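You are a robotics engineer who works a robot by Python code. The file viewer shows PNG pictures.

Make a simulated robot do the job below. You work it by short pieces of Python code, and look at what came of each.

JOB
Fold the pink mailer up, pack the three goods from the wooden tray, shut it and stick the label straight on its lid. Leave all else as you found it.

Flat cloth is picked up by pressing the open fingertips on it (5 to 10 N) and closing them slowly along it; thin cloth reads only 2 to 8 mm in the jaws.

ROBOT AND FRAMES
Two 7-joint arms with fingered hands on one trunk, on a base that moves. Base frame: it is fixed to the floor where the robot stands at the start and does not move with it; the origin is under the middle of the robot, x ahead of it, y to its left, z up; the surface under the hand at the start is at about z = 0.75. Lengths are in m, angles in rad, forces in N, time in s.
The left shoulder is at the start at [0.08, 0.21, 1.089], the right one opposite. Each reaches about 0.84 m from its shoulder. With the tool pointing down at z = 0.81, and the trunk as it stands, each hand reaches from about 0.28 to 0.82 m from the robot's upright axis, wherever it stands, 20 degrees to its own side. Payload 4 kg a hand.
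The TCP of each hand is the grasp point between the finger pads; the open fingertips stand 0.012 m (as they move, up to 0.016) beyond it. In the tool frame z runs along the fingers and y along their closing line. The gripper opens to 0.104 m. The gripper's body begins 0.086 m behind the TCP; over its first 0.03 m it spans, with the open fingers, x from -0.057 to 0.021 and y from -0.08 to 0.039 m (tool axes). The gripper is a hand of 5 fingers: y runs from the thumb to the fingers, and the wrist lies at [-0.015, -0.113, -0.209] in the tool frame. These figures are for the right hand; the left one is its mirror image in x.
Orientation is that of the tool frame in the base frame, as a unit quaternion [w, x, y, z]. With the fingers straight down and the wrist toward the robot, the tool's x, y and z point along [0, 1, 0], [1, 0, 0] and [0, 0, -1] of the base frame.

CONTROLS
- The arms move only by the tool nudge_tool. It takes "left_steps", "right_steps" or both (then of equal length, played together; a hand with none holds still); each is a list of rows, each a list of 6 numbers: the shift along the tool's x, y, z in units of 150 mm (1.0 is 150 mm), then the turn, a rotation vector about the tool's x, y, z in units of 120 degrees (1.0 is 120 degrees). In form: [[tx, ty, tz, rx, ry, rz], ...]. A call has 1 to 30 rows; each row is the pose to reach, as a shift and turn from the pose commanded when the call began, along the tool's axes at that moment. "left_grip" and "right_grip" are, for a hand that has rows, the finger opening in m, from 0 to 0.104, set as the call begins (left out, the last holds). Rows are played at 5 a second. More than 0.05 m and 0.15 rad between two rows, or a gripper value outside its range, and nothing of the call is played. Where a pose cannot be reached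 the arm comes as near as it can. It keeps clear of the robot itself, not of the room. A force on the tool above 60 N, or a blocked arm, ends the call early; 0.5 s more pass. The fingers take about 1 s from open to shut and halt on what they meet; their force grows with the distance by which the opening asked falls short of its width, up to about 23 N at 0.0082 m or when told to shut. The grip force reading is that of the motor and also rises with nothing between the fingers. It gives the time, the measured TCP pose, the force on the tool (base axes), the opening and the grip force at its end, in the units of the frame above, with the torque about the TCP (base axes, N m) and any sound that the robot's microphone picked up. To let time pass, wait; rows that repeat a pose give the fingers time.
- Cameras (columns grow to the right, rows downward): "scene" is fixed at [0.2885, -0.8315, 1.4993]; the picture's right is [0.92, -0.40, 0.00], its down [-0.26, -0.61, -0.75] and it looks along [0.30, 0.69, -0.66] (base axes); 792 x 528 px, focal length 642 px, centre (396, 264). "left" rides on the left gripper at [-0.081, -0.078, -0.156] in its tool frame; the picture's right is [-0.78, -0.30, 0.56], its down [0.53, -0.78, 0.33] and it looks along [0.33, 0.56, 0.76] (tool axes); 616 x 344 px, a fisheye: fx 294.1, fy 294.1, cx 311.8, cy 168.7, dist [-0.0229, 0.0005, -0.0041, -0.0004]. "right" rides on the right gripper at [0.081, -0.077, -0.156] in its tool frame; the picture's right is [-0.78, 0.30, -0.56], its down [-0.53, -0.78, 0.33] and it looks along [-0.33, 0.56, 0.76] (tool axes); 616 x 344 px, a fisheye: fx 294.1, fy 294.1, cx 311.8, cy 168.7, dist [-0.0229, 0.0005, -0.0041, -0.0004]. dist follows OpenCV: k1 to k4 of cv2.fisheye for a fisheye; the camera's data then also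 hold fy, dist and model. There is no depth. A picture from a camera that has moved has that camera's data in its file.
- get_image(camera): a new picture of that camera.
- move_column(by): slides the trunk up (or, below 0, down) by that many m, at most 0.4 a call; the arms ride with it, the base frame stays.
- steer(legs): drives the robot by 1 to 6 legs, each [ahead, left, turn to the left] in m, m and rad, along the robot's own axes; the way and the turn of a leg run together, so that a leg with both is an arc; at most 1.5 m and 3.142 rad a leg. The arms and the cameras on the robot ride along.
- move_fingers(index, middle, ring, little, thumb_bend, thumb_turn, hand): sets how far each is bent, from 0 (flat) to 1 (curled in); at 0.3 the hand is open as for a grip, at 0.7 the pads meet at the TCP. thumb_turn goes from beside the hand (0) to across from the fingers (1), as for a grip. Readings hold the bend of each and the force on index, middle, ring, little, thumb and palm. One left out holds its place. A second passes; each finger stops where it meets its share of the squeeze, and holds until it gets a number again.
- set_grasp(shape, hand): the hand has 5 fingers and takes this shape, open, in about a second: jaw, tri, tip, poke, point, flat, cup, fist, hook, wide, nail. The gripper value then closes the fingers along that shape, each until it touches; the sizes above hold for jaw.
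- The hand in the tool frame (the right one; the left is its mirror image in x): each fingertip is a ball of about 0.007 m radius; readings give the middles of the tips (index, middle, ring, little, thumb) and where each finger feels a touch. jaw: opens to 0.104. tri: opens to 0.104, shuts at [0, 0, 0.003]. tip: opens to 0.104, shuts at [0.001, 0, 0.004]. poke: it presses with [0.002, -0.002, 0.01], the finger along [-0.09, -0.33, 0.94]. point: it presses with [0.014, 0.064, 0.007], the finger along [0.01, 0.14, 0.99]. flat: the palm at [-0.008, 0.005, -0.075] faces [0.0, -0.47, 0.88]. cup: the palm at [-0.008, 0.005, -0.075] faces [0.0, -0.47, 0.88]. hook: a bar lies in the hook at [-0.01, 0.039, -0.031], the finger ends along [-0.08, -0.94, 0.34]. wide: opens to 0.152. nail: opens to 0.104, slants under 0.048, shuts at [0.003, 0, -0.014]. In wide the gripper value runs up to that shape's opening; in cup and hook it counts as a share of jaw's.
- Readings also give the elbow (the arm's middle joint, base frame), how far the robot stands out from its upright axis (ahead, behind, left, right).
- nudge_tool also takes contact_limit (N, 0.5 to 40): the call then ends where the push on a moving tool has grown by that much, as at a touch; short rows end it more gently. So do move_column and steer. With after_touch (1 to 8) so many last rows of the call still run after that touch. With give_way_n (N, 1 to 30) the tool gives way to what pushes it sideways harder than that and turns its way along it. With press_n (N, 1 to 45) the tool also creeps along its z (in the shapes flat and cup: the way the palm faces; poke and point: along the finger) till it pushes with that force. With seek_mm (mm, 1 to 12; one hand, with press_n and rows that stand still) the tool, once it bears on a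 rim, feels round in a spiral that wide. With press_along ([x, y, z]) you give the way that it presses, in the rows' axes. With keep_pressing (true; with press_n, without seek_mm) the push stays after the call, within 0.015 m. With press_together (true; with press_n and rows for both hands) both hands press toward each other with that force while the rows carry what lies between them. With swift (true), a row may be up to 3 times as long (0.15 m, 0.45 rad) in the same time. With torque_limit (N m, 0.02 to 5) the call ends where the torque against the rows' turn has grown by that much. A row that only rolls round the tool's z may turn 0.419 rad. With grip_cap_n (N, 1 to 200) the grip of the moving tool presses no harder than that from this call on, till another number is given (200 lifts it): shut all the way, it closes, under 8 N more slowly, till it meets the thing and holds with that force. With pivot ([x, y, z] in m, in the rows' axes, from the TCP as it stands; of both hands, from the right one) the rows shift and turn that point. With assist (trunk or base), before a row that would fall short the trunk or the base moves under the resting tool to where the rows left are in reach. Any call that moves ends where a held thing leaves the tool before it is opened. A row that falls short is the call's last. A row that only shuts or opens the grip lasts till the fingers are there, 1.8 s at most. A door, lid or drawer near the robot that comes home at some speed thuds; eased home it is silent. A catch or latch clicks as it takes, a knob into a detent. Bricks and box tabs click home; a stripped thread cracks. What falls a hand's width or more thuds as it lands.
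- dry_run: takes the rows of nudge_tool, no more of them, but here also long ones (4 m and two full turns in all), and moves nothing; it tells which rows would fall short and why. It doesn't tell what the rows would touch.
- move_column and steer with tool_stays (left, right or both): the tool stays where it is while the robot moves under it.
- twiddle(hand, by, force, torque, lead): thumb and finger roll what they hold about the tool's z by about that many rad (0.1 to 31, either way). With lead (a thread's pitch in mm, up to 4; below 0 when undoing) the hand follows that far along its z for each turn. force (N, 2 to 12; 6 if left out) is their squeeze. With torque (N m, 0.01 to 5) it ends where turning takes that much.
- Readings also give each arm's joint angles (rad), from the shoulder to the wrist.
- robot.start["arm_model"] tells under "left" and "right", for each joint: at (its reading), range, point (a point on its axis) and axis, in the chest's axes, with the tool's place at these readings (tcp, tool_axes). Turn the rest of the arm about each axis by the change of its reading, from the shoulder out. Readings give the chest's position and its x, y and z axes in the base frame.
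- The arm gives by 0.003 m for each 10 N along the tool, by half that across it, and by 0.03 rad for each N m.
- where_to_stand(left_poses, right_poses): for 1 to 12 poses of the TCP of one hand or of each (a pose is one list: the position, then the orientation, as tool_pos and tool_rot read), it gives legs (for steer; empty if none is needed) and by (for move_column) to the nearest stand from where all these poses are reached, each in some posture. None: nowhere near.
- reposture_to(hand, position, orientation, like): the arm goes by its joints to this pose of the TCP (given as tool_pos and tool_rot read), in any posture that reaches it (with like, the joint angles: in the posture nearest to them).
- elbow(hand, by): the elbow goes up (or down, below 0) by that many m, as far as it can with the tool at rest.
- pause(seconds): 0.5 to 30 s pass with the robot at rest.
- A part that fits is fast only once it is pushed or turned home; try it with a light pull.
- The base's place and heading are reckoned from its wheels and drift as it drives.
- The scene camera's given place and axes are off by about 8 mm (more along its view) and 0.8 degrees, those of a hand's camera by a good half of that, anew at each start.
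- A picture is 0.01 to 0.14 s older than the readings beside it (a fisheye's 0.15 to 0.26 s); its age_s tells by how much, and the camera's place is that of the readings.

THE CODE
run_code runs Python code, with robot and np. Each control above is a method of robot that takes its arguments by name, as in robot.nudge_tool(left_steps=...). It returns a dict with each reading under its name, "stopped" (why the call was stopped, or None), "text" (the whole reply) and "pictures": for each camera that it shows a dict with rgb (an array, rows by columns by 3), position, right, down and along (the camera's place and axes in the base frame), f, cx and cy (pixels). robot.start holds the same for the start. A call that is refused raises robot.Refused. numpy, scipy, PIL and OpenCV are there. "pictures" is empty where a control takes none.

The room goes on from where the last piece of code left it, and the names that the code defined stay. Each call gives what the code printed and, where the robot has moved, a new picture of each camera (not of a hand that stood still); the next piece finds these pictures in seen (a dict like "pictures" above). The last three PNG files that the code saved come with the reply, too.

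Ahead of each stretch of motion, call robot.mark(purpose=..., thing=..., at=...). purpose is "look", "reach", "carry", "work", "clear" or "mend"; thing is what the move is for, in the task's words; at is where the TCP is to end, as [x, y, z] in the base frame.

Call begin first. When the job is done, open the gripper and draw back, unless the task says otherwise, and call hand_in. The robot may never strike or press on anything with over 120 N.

Request:
begin()

```text
The code runs in /workdir/runs/start0.
clock: 0.0
left_tool_pos: [0.5042, 0.3152, 0.901]
left_tool_rot: [-0.001, 0.706, 0.708, -0.001]
left_ft_force: [0.6, 0.4, 0.1]
left_wrist_torque: [0.01, 0.01, -0.02]
left_finger_gap: 0.1038
left_finger_force: 0.1
left_shape: jaw
left_bend: [0.3, 0.3, 0.3, 0.3, 0.3, 0.97]
left_finger forces: [0.1, 0.0, 0.0, 0.0, 0.1, 0.0]
left_fingertips: [[-0.0063, 0.0576, 0.0033], [0.0106, 0.0594, 0.0045], [0.0276, 0.0597, -0.0004], [0.0436, 0.0568, -0.019], [0.0003, -0.0583, 0.002]]
left_joint angles: [0.34, 0.721, 0.04, 1.84, 0.213, -1.941, -0.237]
left_elbow: [0.2519, 0.2707, 0.8528]
right_tool_pos: [0.4198, -0.0808, 0.877]
right_tool_rot: [0.001, 0.707, 0.707, -0.001]
right_ft_force: [-0.5, -0.2, 0.6]
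right_wrist_torque: [-0.03, -0.03, -0.03]
right_finger_gap: 0.1034
right_finger_force: 0.0
right_shape: jaw
right_bend: [0.3, 0.3, 0.3, 0.3, 0.3, 0.97]
right_finger forces: [0.0, 0.1, 0.1, 0.0, 0.0, 0.0]
right_fingertips: [[0.0055, 0.0581, 0.0029], [-0.0103, 0.0586, 0.0047], [-0.0279, 0.0589, -0.0005], [-0.0433, 0.0562, -0.0197], [-0.0002, -0.0594, 0.0022]]
right_joint angles: [-0.532, 0.485, 0.07, 2.147, -0.337, -2.009, 0.218]
right_elbow: [0.1862, -0.1459, 0.8151]
trunk travel left (down, up): [-0.464, 0.376]
robot x, y, heading: [-0.0003, -0.0015, 0.0]
stands out: [0.58, 0.27, 0.378, 0.298]
chest position: [0.0023, 0.0028, 1.0887]
chest axes: [[1.0, 0.0, -0.0023], [0.0, 1.0, -0.0007], [0.0023, 0.0007, 1.0]]
at 0 s; pictures: scene, right, left
```

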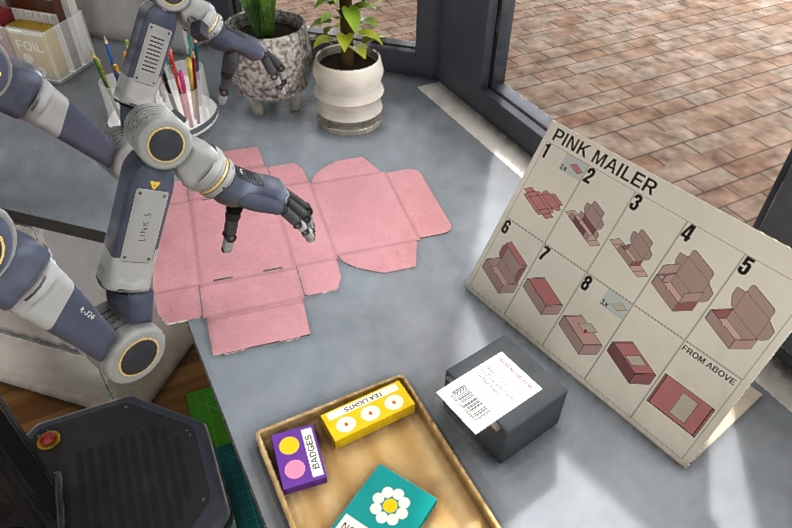

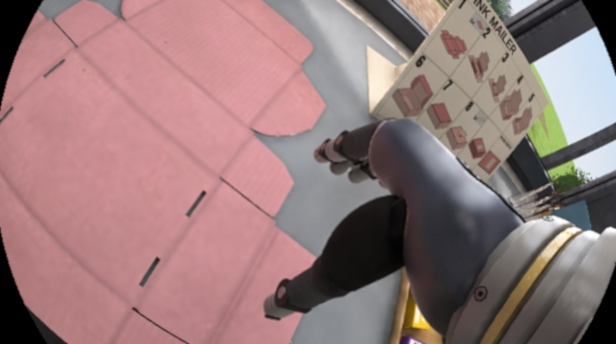

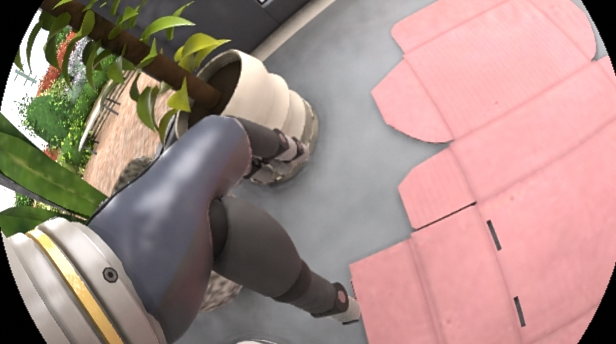

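```python
from PIL import Image
import cv2, json
print(robot.start.keys())
for k,v in robot.start['pictures'].items():
    print(k,{a:(b if a!='rgb' else b.shape) for a,b in v.items()})
print(robot.start['arm_model'])
def crop(img,box,s,name):
    im=Image.fromarray(img).crop(box)
    im=im.resize((int(im.width*s),int(im.height*s)),Image.LANCZOS); im.save(name)
P0=robot.start['pictures']
sc=P0['scene']['rgb']
crop(sc,(460,110,792,480),3.5,'card.png')
crop(sc,(130,120,470,370),4,'blank.png')
crop(sc,(240,320,600,528),4,'tray.png')
```

```text
dict_keys(['stopped', 'text', 'clock', 'left_tool_pos', 'left_tool_rot', 'left_ft_force', 'left_wrist_torque', 'left_finger_gap', 'left_finger_force', 'left_shape', 'left_bend', 'left_finger forces', 'left_fingertips', 'left_joint angles', 'left_elbow', 'right_tool_pos', 'right_tool_rot', 'right_ft_force', 'right_wrist_torque', 'right_finger_gap', 'right_finger_force', 'right_shape', 'right_bend', 'right_finger forces', 'right_fingertips', 'right_joint angles', 'right_elbow', 'trunk travel left (down, up)', 'robot x, y, heading', 'stands out', 'chest position', 'chest axes', 'pictures', 'arm_model'])
scene {'position': array([ 0.2885, -0.8315,  1.4993]), 'right': array([ 0.918 , -0.3966,  0.    ]), 'down': array([-0.2637, -0.6104, -0.7469]), 'along': array([ 0.2963,  0.6857, -0.6649]), 'f': 641.9, 'cx': 396.0, 'cy': 264.0, 'age_s': 0.043, 'rgb': (528, 792, 3)}
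right {'position': array([ 3.4220e-01, -3.0000e-04,  1.0296e+00]), 'right': array([ 0.2968, -0.7761,  0.5563]), 'down': array([-0.7776, -0.5346, -0.331 ]), 'along': array([ 0.5543, -0.3343, -0.7622]), 'f': 294.1, 'cx': 311.8, 'cy': 168.7, 'fy': 294.1, 'dist': array([-0.0229,  0.0005, -0.0041, -0.0004]), 'model': 'fisheye', 'age_s': 0.193, 'rgb': (344, 616, 3)}
left {'position': array([0.4282, 0.2353, 1.0568]), 'right': array([-0.2955, -0.777 , -0.5558]), 'down': array([-0.7774,  0.5337, -0.3328]), 'along': array([ 0.5552,  0.3337, -0.7618]), 'f': 294.1, 'cx': 311.8, 'cy': 168.7, 'fy': 294.1, 'dist': array([-0.0229,  0.0005, -0.0041, -0.0004]), 'model': 'fisheye', 'age_s': 0.219, 'rgb': (344, 616, 3)}
{'left': {'at': [0.33964, 0.72082, 0.03927, 1.8394, 0.21276, -1.94133, -0.23667], 'range': [[-1.8675, 1.8675], [-1.15192, 2.16421], [-2.56563, 2.56563], [0.03491, 2.56563], [-2.86234, 2.86234], [-2.00713, 2.00713], [-3.00197, 3.00197]], 'point': [[0.0773, 0.2092, 0.0704], [0.0775, 0.2092, 0.0004], [0.1336, 0.2291, -0.067], [0.2508, 0.2696, -0.2377], [0.2834, 0.2848, -0.1464], [0.3859, 0.3292, 0.0242], [0.4283, 0.3292, -0.0315]], 'axis': [[-0.0023, -0.0007, 1.0], [0.3331, -0.9429, 0.0001], [-0.6241, -0.2204, 0.7496], [0.3607, -0.9323, 0.0261], [-0.5028, -0.2179, -0.8365], [0.1867, -0.9722, 0.1411], [-0.6047, -0.0005, 0.7964]], 'slides': [False, False, False, False, False, False, False], 'tcp': [0.5002, 0.3144, -0.1846], 'tool_axes': [[0.0, 1.0, 0.0007], [1.0, 0.0, 0.0037], [0.0037, 0.0007, -1.0]]}, 'right': {'at': [-0.5325, 0.48555, 0.07051, 2.14606, -0.33702, -2.0094, 0.21799], 'range': [[-1.8675, 1.8675], [-1.15192, 2.16421], [-2.56563, 2.56563], [0.03491, 2.56563], [-2.86234, 2.86234], [-2.00713, 2.00713], [-3.00197, 3.00197]], 'point': [[0.0773, -0.2108, 0.0701], [0.0775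, -0.2108, 0.0001], [0.1138, -0.1894, -0.0794], [0.1828, -0.1473, -0.2742], [0.2103, -0.1367, -0.1807], [0.3015, -0.0968, -0.0026], [0.3438, -0.0968, -0.0584]], 'axis': [[0.0023, 0.0007, -1.0], [0.5077, -0.8615, 0.0006], [0.4041, 0.2375, -0.8833], [0.4528, -0.891, -0.0325], [0.4471, 0.1953, 0.8729], [0.1722, -0.9764, 0.1303], [0.6048, 0.0004, -0.7963]], 'slides': [False, False, False, False, False, False, False], 'tcp': [0.4157, -0.0817, -0.2114], 'tool_axes': [[0.0, 1.0, 0.0005], [1.0, 0.0, 0.0038], [0.0038, 0.0005, -1.0]]}}
at 0 s; pictures: card.png, blank.png, tray.png
```

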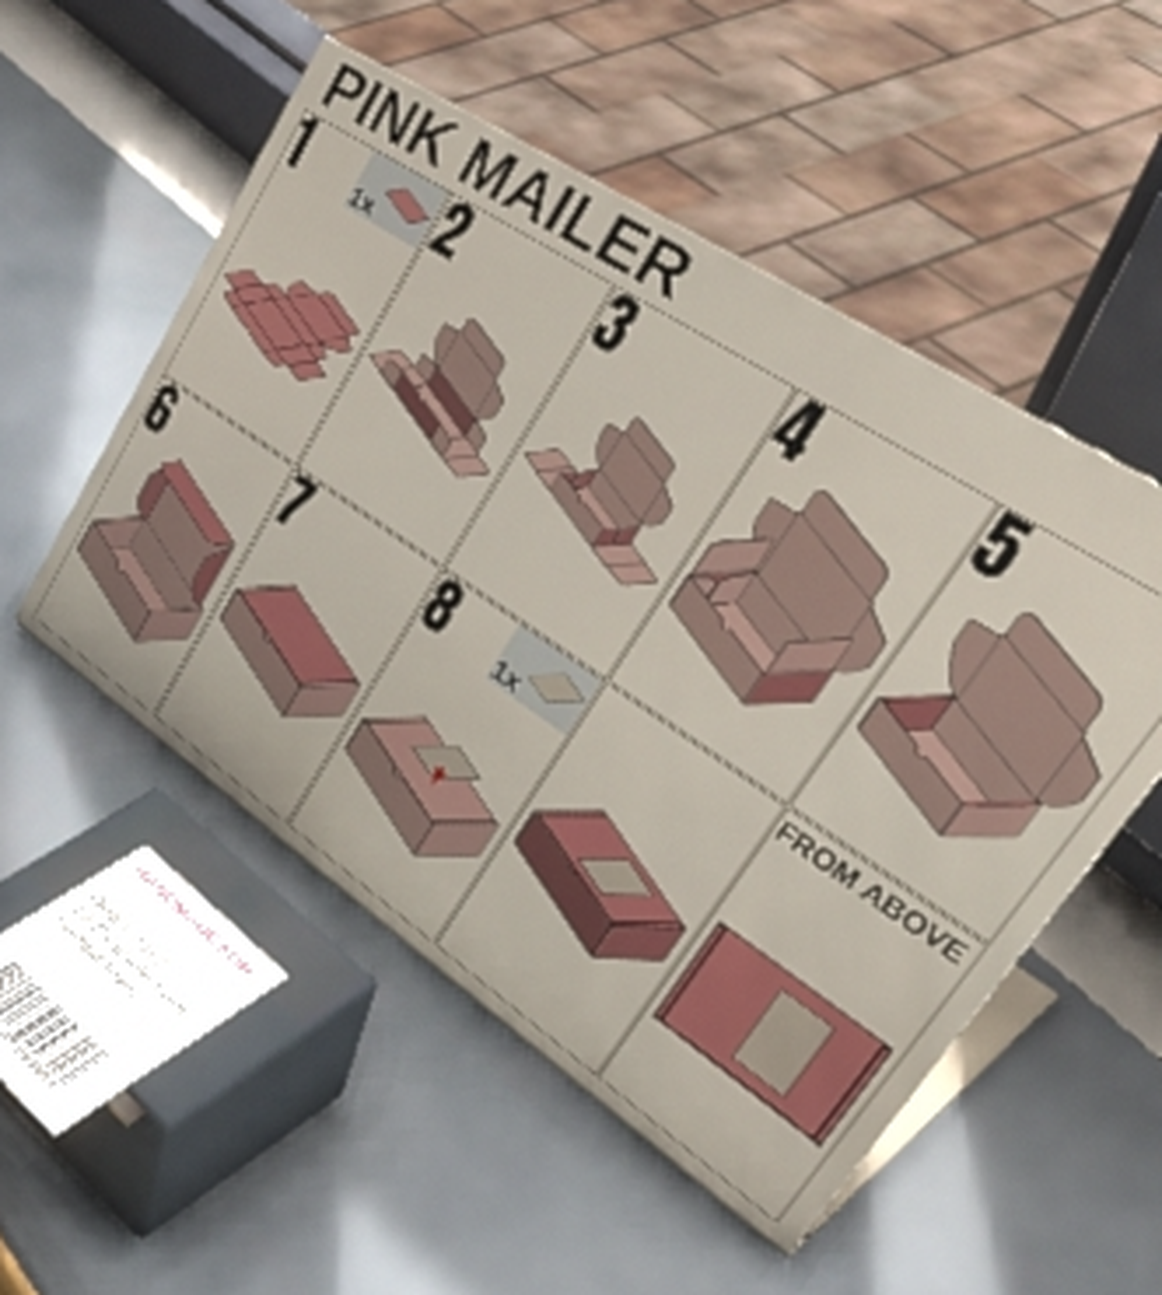

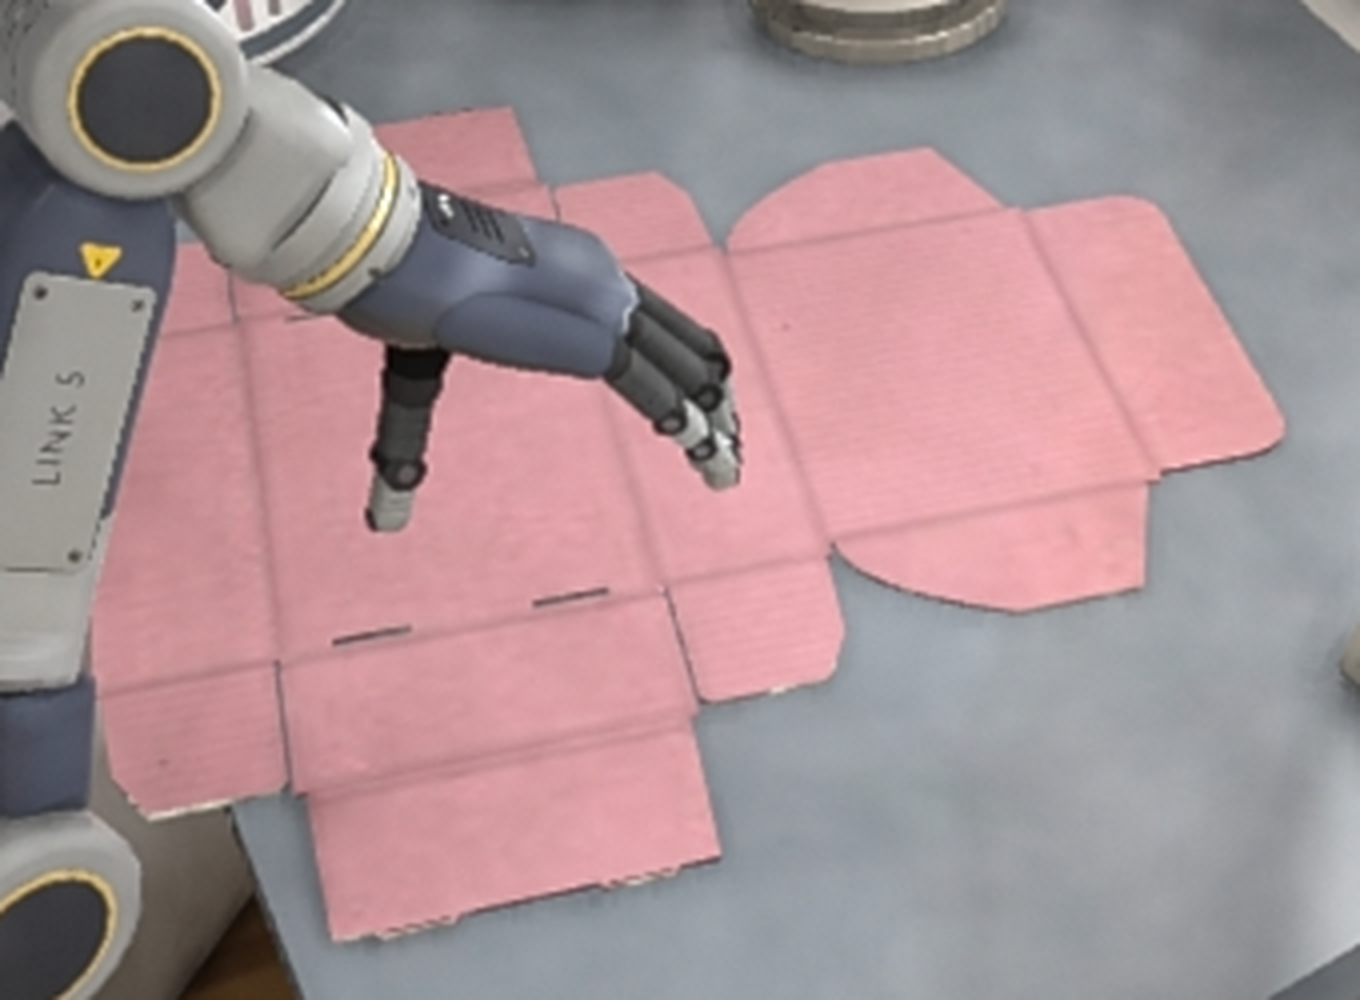

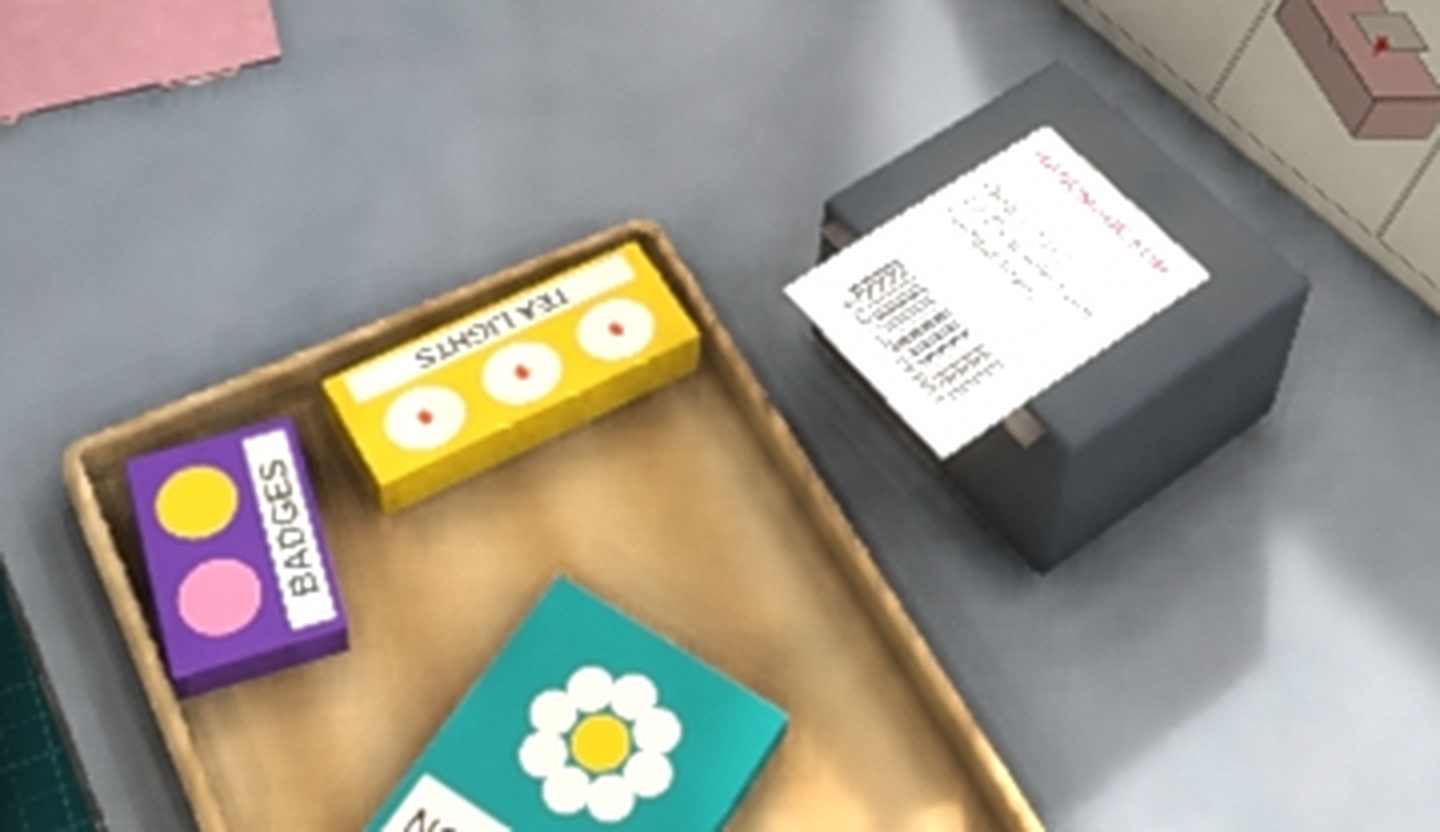

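```python
from scipy.spatial.transform import Rotation as Rot
def proj(cam,P):
    P=np.asarray(P,float); d=P-cam['position']
    x=d@cam['right']; y=d@cam['down']; z=d@cam['along']
    if cam.get('model')=='fisheye':
        r=np.hypot(x,y); th=np.arctan2(r,z); k=cam['dist']
        td=th*(1+k[0]*th**2+k[1]*th**4+k[2]*th**6+k[3]*th**8)
        s=td/np.maximum(r,1e-9)
        return np.stack([cam['cx']+cam['f']*x*s,cam['cy']+cam['f']*y*s],-1)
    return np.stack([cam['cx']+cam['f']*x/z,cam['cy']+cam['f']*y/z],-1)
def ray(cam,uv):
    a=(uv[0]-cam['cx'])/cam['f']; b=(uv[1]-cam['cy'])/cam['f']
    if cam.get('model')=='fisheye':
        td=np.hypot(a,b); th=td; k=cam['dist']
        for i in range(20): th=td/(1+k[0]*th**2+k[1]*th**4+k[2]*th**6+k[3]*th**8)
        s=np.sin(th)/max(td,1e-9); v=np.array([a*s,b*s,np.cos(th)])
    else: v=np.array([a,b,1.]); v/=np.linalg.norm(v)
    return v[0]*cam['right']+v[1]*cam['down']+v[2]*cam['along']
def hit(cam,uv,z):
    d=ray(cam,uv); return cam['position']+d*(z-cam['position'][2])/d[2]
def topview(cam,x0,x1,y0,y1,z,res=0.0005,name=None,grid=0.05):
    # image: up = +x, left = +y
    xs=np.arange(x1,x0,-res); ys=np.arange(y1,y0,-res)
    X,Y=np.meshgrid(xs,ys,indexing='ij')
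    uv=proj(cam,np.stack([X,Y,np.full_like(X,z)],-1)).astype(np.float32)
    im=cv2.remap(cam['rgb'],uv[...,0],uv[...,1],cv2.INTER_CUBIC)
    im=np.ascontiguousarray(im)
    if grid:
        ov=im.copy()
        for x in np.arange(np.ceil(x0/grid)*grid,x1,grid):
            r=int(round((x1-x)/res)); cv2.line(ov,(0,r),(im.shape[1],r),(0,0,255),1); cv2.putText(im,'%.2f'%x,(2,r-2),0,0.45,(255,255,0),1);cv2.putText(ov,'%.2f'%x,(2,r-2),0,0.45,(255,255,0),1)
        for y in np.arange(np.ceil(y0/grid)*grid,y1,grid):
            c=int(round((y1-y)/res)); cv2.line(ov,(c,0),(c,im.shape[0]),(0,0,255),1); cv2.putText(im,'%.2f'%y,(c+2,12),0,0.45,(255,255,0),1);cv2.putText(ov,'%.2f'%y,(c+2,12),0,0.45,(255,255,0),1)
        im=cv2.addWeighted(im,0.7,ov,0.3,0)
    if name: Image.fromarray(im).save(name)
    return im
for k in P0: topview(P0[k],0.2,0.85,-0.3,0.35,0.752,0.0006,'top_%s.png'%k)
```

```text
at 0 s; pictures: top_scene.png, top_right.png, top_left.png
```

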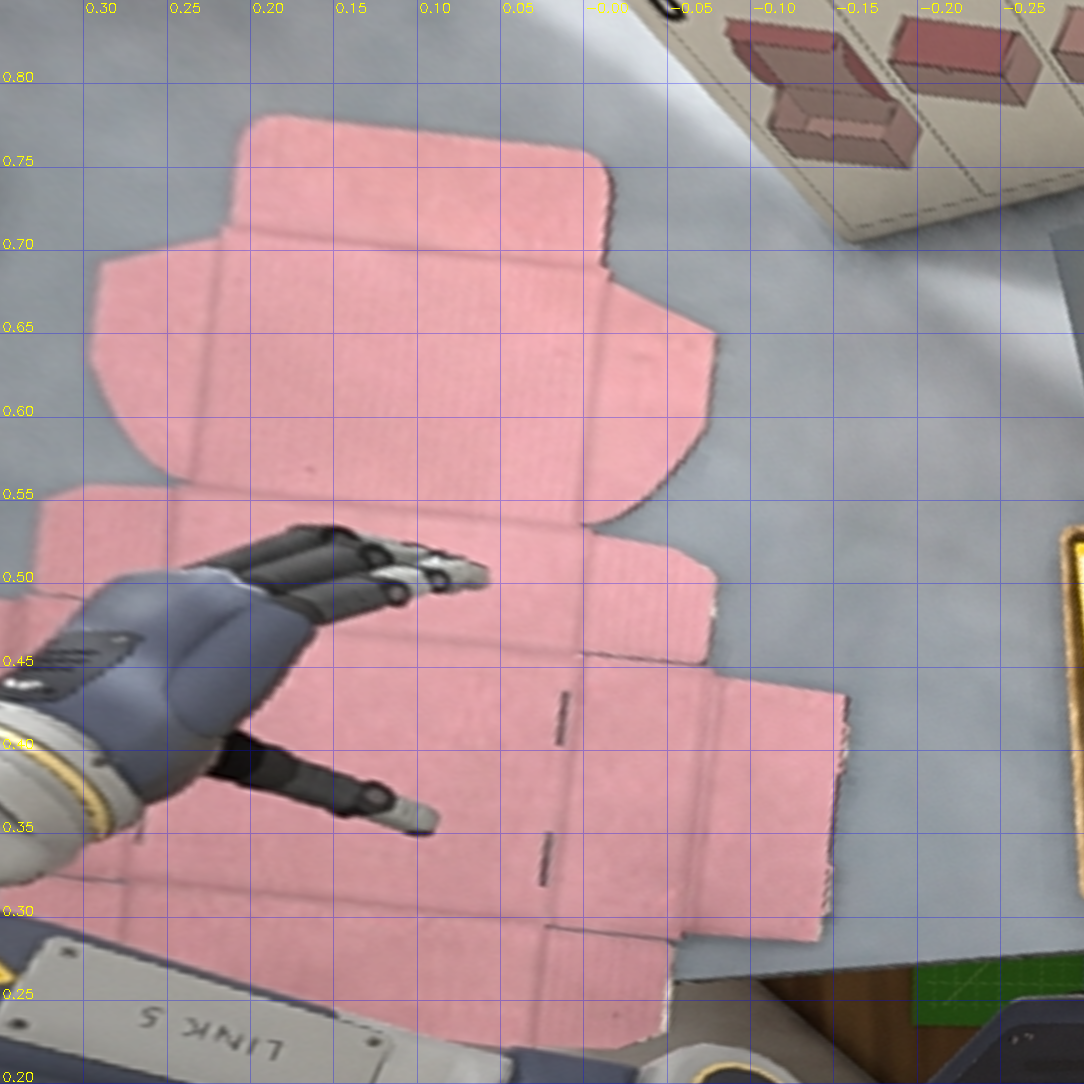

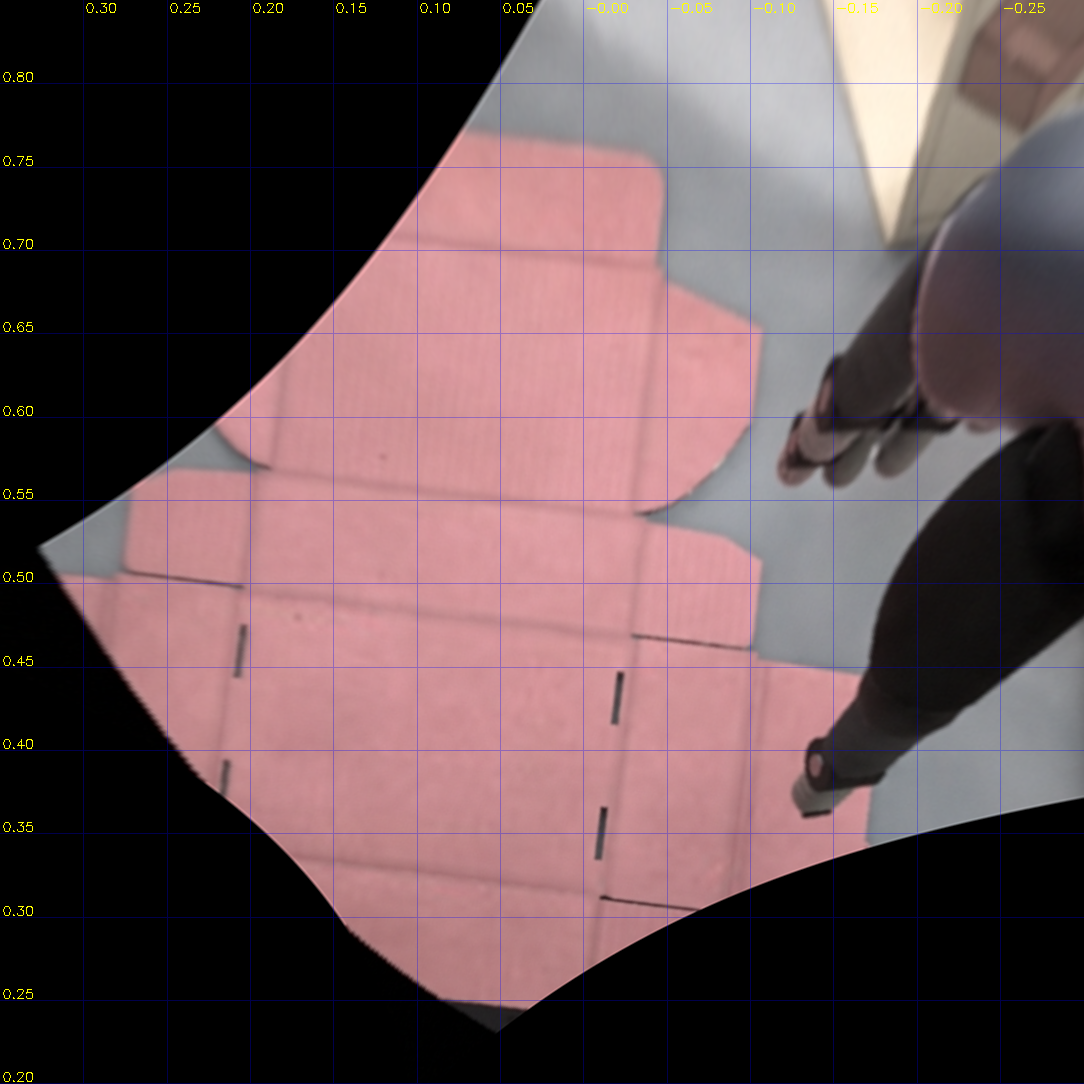

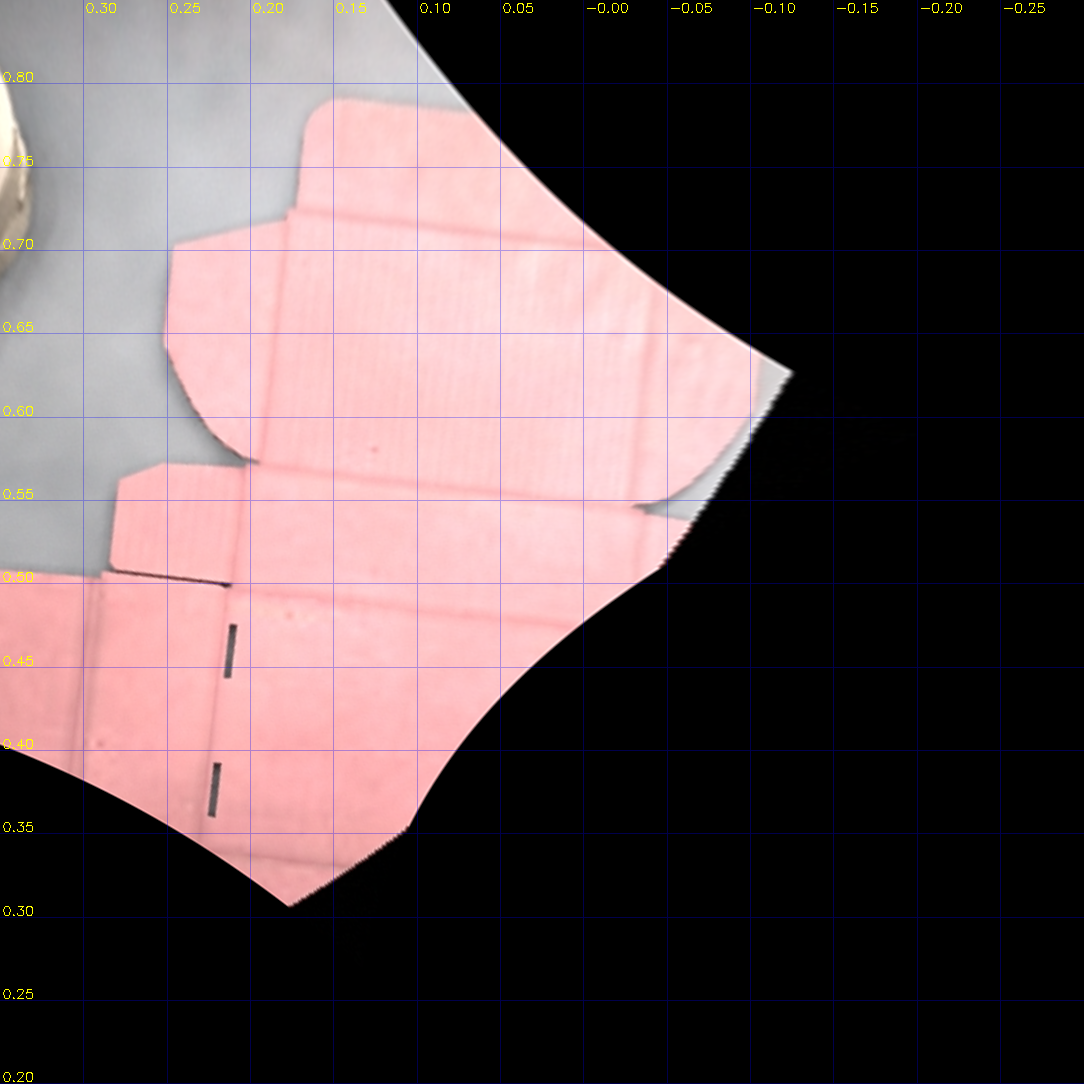

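```python
S0=robot.start
def Rq(q): return Rot.from_quat([q[1],q[2],q[3],q[0]]).as_matrix()
def tips(S,h): return np.array(S[h+'_tool_pos'])+np.array(S[h+'_fingertips'])@Rq(S[h+'_tool_rot']).T
def zoom(cam,box,s,name,pts=None,lines=None):
    im=Image.fromarray(cam['rgb']).crop(box); im=np.array(im.resize((int(im.width*s),int(im.height*s)),Image.BICUBIC))
    f=lambda p:(int(round((p[0]+0.5-box[0])*s)),int(round((p[1]+0.5-box[1])*s)))
    if pts is not None:
        for p in proj(cam,pts): cv2.circle(im,f(p),3,(0,255,0),-1)
    if lines is not None:
        for L in lines:
            L=np.asarray(L)
            for a,b in zip(L[:-1],L[1:]):
                uv=proj(cam,a+np.linspace(0,1,8)[:,None]*(b-a))
                for u,v in zip(uv[:-1],uv[1:]):
                    if np.abs(u).max()<2000 and np.abs(v).max()<2000: cv2.line(im,f(u),f(v),(0,255,0),1,cv2.LINE_AA)
    Image.fromarray(im).save(name)
T=np.vstack([tips(S0,'left'),tips(S0,'right')])
zoom(P0['scene'],(190,20,350,270),5,'a.png',T)
zoom(P0['right'],(200,60,420,344),4,'b.png',tips(S0,'right'))
zoom(P0['left'],(220,60,480,344),4,'c.png',tips(S0,'left'))
print(proj(P0['scene'],T))
```

```text
[[293.63031019 101.99041888]
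 [292.10108092  98.65976542]
 [289.53953005  92.70200569]
 [284.84741858  80.93765359]
 [234.3087109  111.19444317]
 [314.30852683 235.1241    ]
 [317.91809569 241.92921032]
 [321.48819659 246.05330553]
 [322.03916791 242.66508541]
 [239.67218834 256.83099175]]
at 0 s; pictures: a.png, b.png, c.png
```

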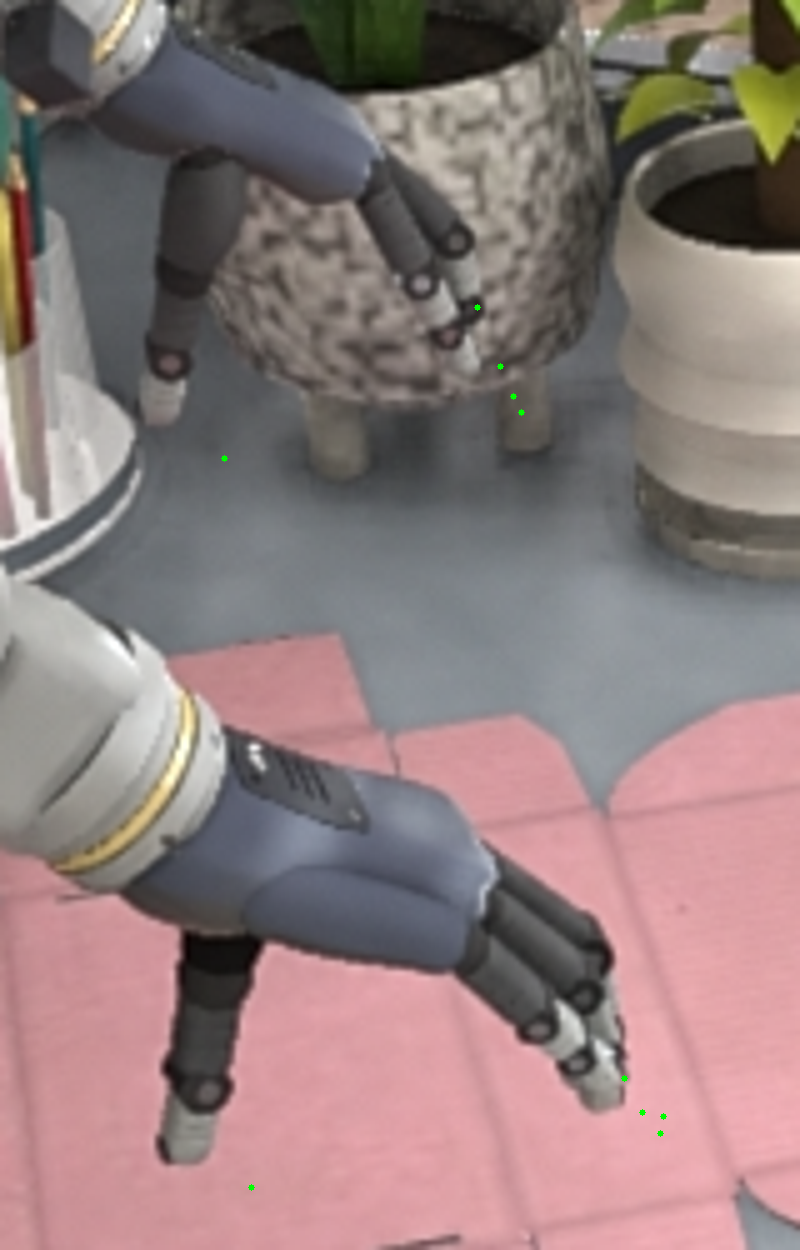

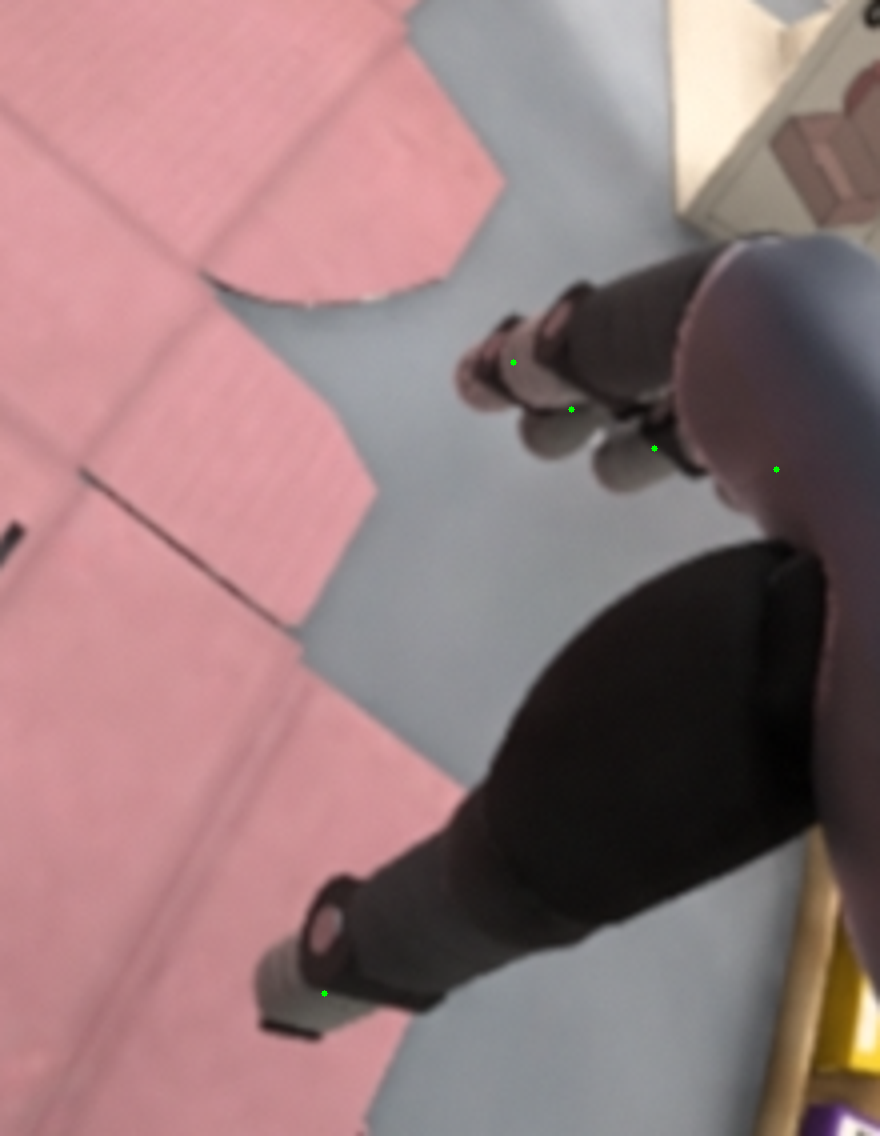

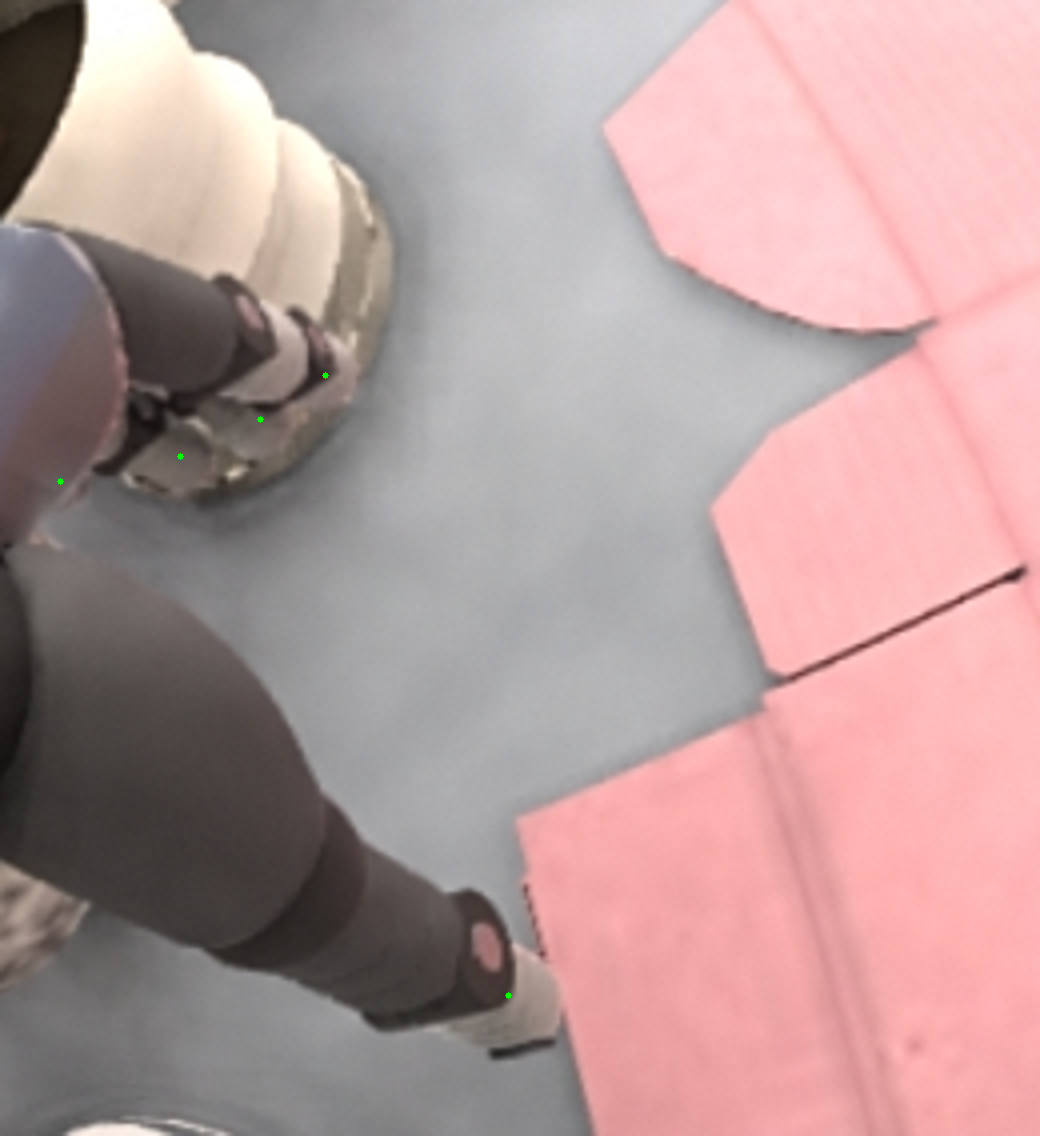

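```python
from scipy.optimize import least_squares
def t2p(k,c,r): return proj(P0[k],[0.85-r*0.0006,0.35-c*0.0006,0.752])
obs={'A':dict(scene=(566,692),right=(621,673)),'B':dict(scene=(560,745),right=(614,724)),'C':dict(scene=(549,833),right=(604,807)),'D':dict(scene=(543,885),right=(598,859)),
'E':dict(right=(244,625),left=(233,624)),'F':dict(right=(237,677),left=(227,678)),'G':dict(right=(226,760),left=(217,763)),'H':dict(left=(211,816),scene=(139,843)),
'I':dict(scene=(310,469),right=(382,456),left=(375,449)),'J':dict(scene=(100,263),left=(174,244)),'K':dict(scene=(718,334),right=(762,327)),
'L':dict(scene=(222,229),left=(288,210)),'M':dict(scene=(609,268),right=(661,266)),'N':dict(scene=(192,482),right=(271,467),left=(259,462)),
'O':dict(scene=(579,524),right=(634,513),left=(632,506)),'P':dict(scene=(578,654),right=(632,635)),'Q':dict(scene=(545,926),right=(600,898)),'R':dict(right=(243,587),left=(231,585)),
'S':dict(right=(298,617),left=(289,615)),'T':dict(scene=(718,575),right=(762,559)),'U':dict(scene=(42,500),left=(119,479))}
obs={n:{k:t2p(k,*v) for k,v in o.items()} for n,o in obs.items()}
TL,TR=tips(S0,'left'),tips(S0,'right')
known=[('scene',TL[4],(221.9,100.1)),('scene',TR[4],(226.9,247.5)),('scene',TL[0],(281.9,89.9)),('scene',TR[2],(309.7,237.1)),
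('right',TR[0],(321,154.5)),('right',TR[1],(337,166.5)),('right',TR[2],(355.3,175)),('right',TR[4],(273.3,307)),('left',TL[0],(301.5,155.7)),('left',TL[4],(350.7,310.2))]
def adj(cam,p):
    c=dict(cam); M=np.array([cam['right'],cam['down'],cam['along']]).T
    M2=M@Rot.from_rotvec(p[3:6]).as_matrix()
    c['position']=cam['position']+M@p[:3]; c['right'],c['down'],c['along']=M2.T; return c
names=list(obs); ks=['scene','right','left']
X0=np.array([hit(P0[list(obs[n])[-1]],list(obs[n].values())[-1],0.752) for n in names])
free=set('JKLMTU')
def res(v):
    cams={k:adj(P0[k],v[6*i:6*i+6]) for i,k in enumerate(ks)}; X=v[19:].reshape(-1,3); r=[]
    for n,x in zip(names,X):
        for k,uv in obs[n].items(): r+=list((proj(cams[k],x)-uv)/0.6)
        r.append((x[2]-v[18])/(0.01 if n in free else 0.0007))
    for k,x,uv in known: r+=list((proj(cams[k],x)-uv)/(1.2 if k=='scene' else 2.))
    r+=list(v[:3]/0.008)+list(v[3:6]/0.014)
    for i in (6,12): r+=list(v[i:i+3]/0.004)+list(v[i+3:i+6]/0.007)
    r.append((v[18]-0.752)/0.01)
    return np.array(r)
sol=least_squares(res,np.r_[np.zeros(18),0.752,X0.ravel()],loss='soft_l1')
v=sol.x; CAL={k:v[6*i:6*i+6] for i,k in enumerate(ks)}
print(np.round(v[:19],4),np.sqrt(np.mean(sol.fun**2)))
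for n,x in zip(names,v[19:].reshape(-1,3)): print(n,np.round(x,4))
def C(k,pics=None):
    pics=pics or seen
    return adj(pics[k],CAL[k])
topview(C('scene',P0),0.15,0.95,-0.75,0.75,0.75,0.0011,'a.png')
topview(C('scene',P0),0.2,0.85,-0.25,0.40,v[18],0.0006,'b.png')
```

```text
[-4.000e-04  1.000e-04 -3.000e-03 -1.250e-02  2.020e-02 -7.700e-03
  5.000e-03 -1.600e-03 -6.000e-03  5.000e-03 -4.300e-03 -3.400e-03
 -1.500e-03 -1.600e-03  5.000e-04 -2.000e-04  3.900e-03  1.300e-03
  7.533e-01] 0.399612530227984
A [ 0.4483 -0.0225  0.7534]
B [ 0.4171 -0.0185  0.7533]
C [ 0.3658 -0.0126  0.7534]
D [ 0.3342 -0.0092  0.7533]
E [0.4766 0.2099 0.7533]
F [0.4443 0.2136 0.7534]
G [0.3934 0.2198 0.7535]
H [0.3615 0.2233 0.7532]
I [0.5809 0.1251 0.7536]
J [0.7021 0.2447 0.7551]
K [ 0.6617 -0.108   0.7524]
L [0.7231 0.1767 0.7541]
M [ 0.7002 -0.0455  0.7523]
N [0.5737 0.194  0.7532]
O [ 0.547  -0.0298  0.7533]
P [ 0.4714 -0.0291  0.7534]
Q [ 0.3102 -0.0106  0.7534]
R [0.5    0.2109 0.7532]
S [0.4818 0.1764 0.7533]
T [ 0.5185 -0.1088  0.7529]
U [0.563  0.2779 0.7541]
at 0 s; pictures: a.png, b.png
```

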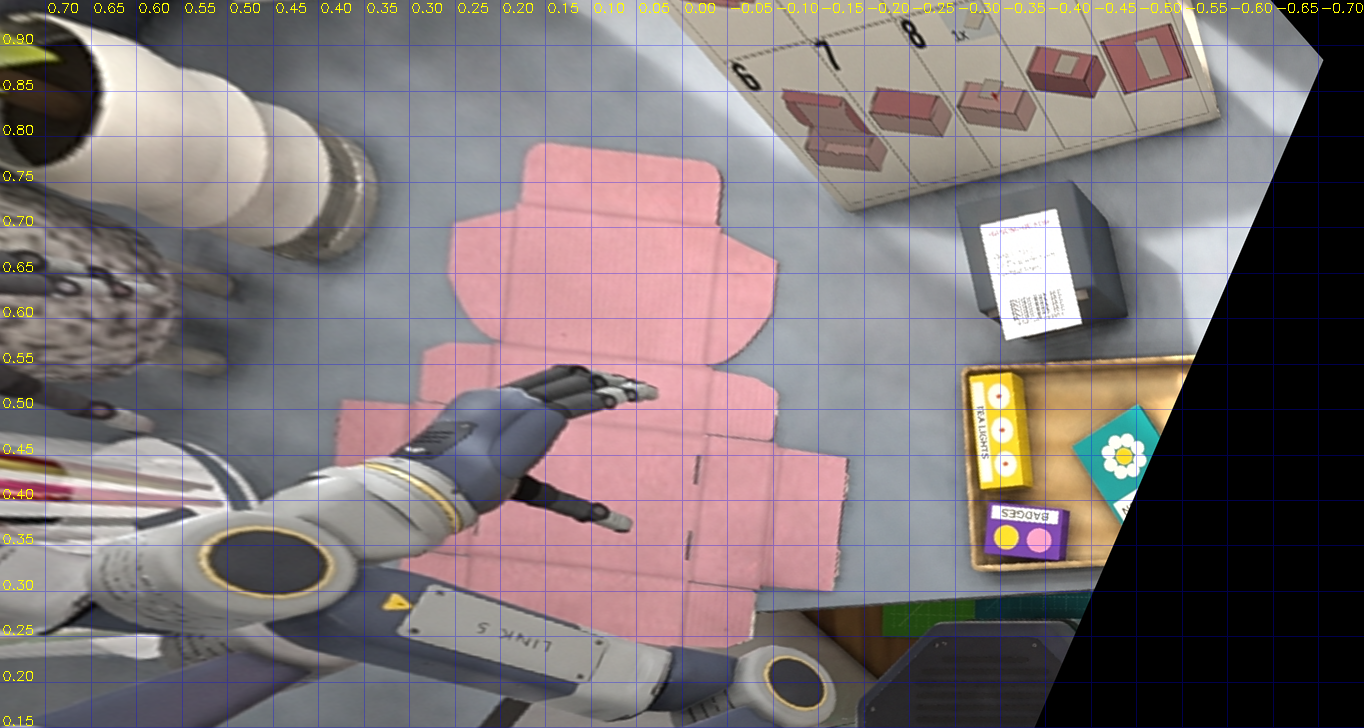

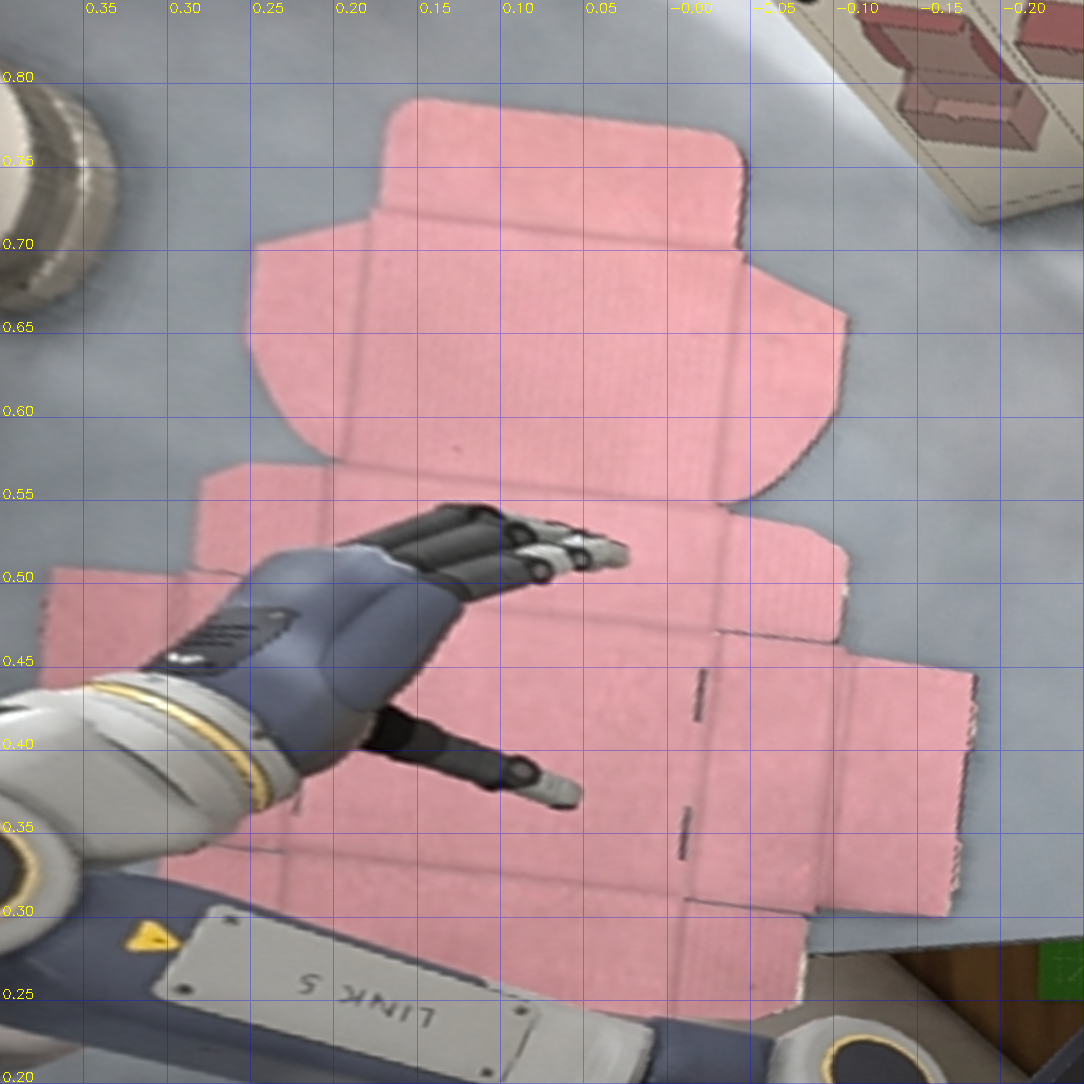

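```python
XP=dict(zip(names,v[19:].reshape(-1,3)))
cen=np.mean([XP[n] for n in 'ABCDEFGH'],0)
d=np.mean([XP[n] for n in 'EFGH'],0)-np.mean([XP[n] for n in 'ABCD'],0)
yaw=np.arctan2(d[1],d[0])-np.pi/2
print(cen,np.degrees(yaw),np.linalg.norm(d))
def Rz(a): return Rot.from_rotvec([0,0,a]).as_matrix()
def Rx(a): return Rot.from_rotvec([a,0,0]).as_matrix()
def Ry(a): return Rot.from_rotvec([0,a,0]).as_matrix()
def planeview(cam,O,eu,ev,u0,u1,v0,v1,res,name=None,grid=0.02):
    us=np.arange(u1,u0,-res); vs=np.arange(v1,v0,-res)
    U,V=np.meshgrid(us,vs,indexing='ij')
    uv=proj(cam,O+U[...,None]*eu+V[...,None]*ev).astype(np.float32)
    im=np.ascontiguousarray(cv2.remap(cam['rgb'],uv[...,0],uv[...,1],cv2.INTER_CUBIC))
    if grid:
        ov=im.copy()
        for x in np.arange(np.ceil(u0/grid)*grid,u1,grid):
            r=int(round((u1-x)/res)); cv2.line(ov,(0,r),(im.shape[1],r),(0,0,255),1)
            for q in (im,ov): cv2.putText(q,'%d'%round(x*1000),(2,r-2),0,0.4,(255,255,0),1)
        for y in np.arange(np.ceil(v0/grid)*grid,v1,grid):
            c=int(round((v1-y)/res)); cv2.line(ov,(c,0),(c,im.shape[0]),(0,0,255),1)
            for q in (im,ov): cv2.putText(q,'%d'%round(y*1000),(c+2,12),0,0.4,(255,255,0),1)
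        im=cv2.addWeighted(im,0.82,ov,0.18,0)
    if name: Image.fromarray(im).save(name)
    return im
Rb=Rz(yaw)
for k in ks: planeview(C(k,P0),cen,Rb[:,0],Rb[:,1],-0.18,0.40,-0.30,0.30,0.0005,'p_%s.png'%k)
for n in names: print(n,np.round((XP[n]-cen)@Rb*1000,1))
```

```text
[0.40514902 0.10047055 0.75334156] -6.768893664227203 0.2340014705158474
A [ 5.74e+01 -1.17e+02  1.00e-01]
B [ 2.590e+01 -1.167e+02 -1.000e-01]
C [ -25.7 -117.     0. ]
D [ -57.5 -117.3    0. ]
E [ 5.810e+01  1.171e+02 -1.000e-01]
F [2.56e+01 1.17e+02 1.00e-01]
G [-2.580e+01  1.171e+02  1.000e-01]
H [-57.9 116.8  -0.2]
I [171.6  45.1   0.2]
J [277.9 178.3   1.7]
K [ 279.4 -176.8   -1. ]
L [306.7 113.2   0.8]
M [ 310.2 -110.1   -1. ]
N [ 1.564e+02  1.127e+02 -1.000e-01]
O [ 156.2 -112.6   -0. ]
P [ 8.110e+01 -1.208e+02  1.000e-01]
Q [ -81.1 -121.5    0. ]
R [ 8.120e+01  1.209e+02 -1.000e-01]
S [67.2 84.4 -0. ]
T [ 137.2 -194.4   -0.4]
U [135.9 194.8   0.8]
at 0 s; pictures: p_scene.png, p_right.png, p_left.png
```

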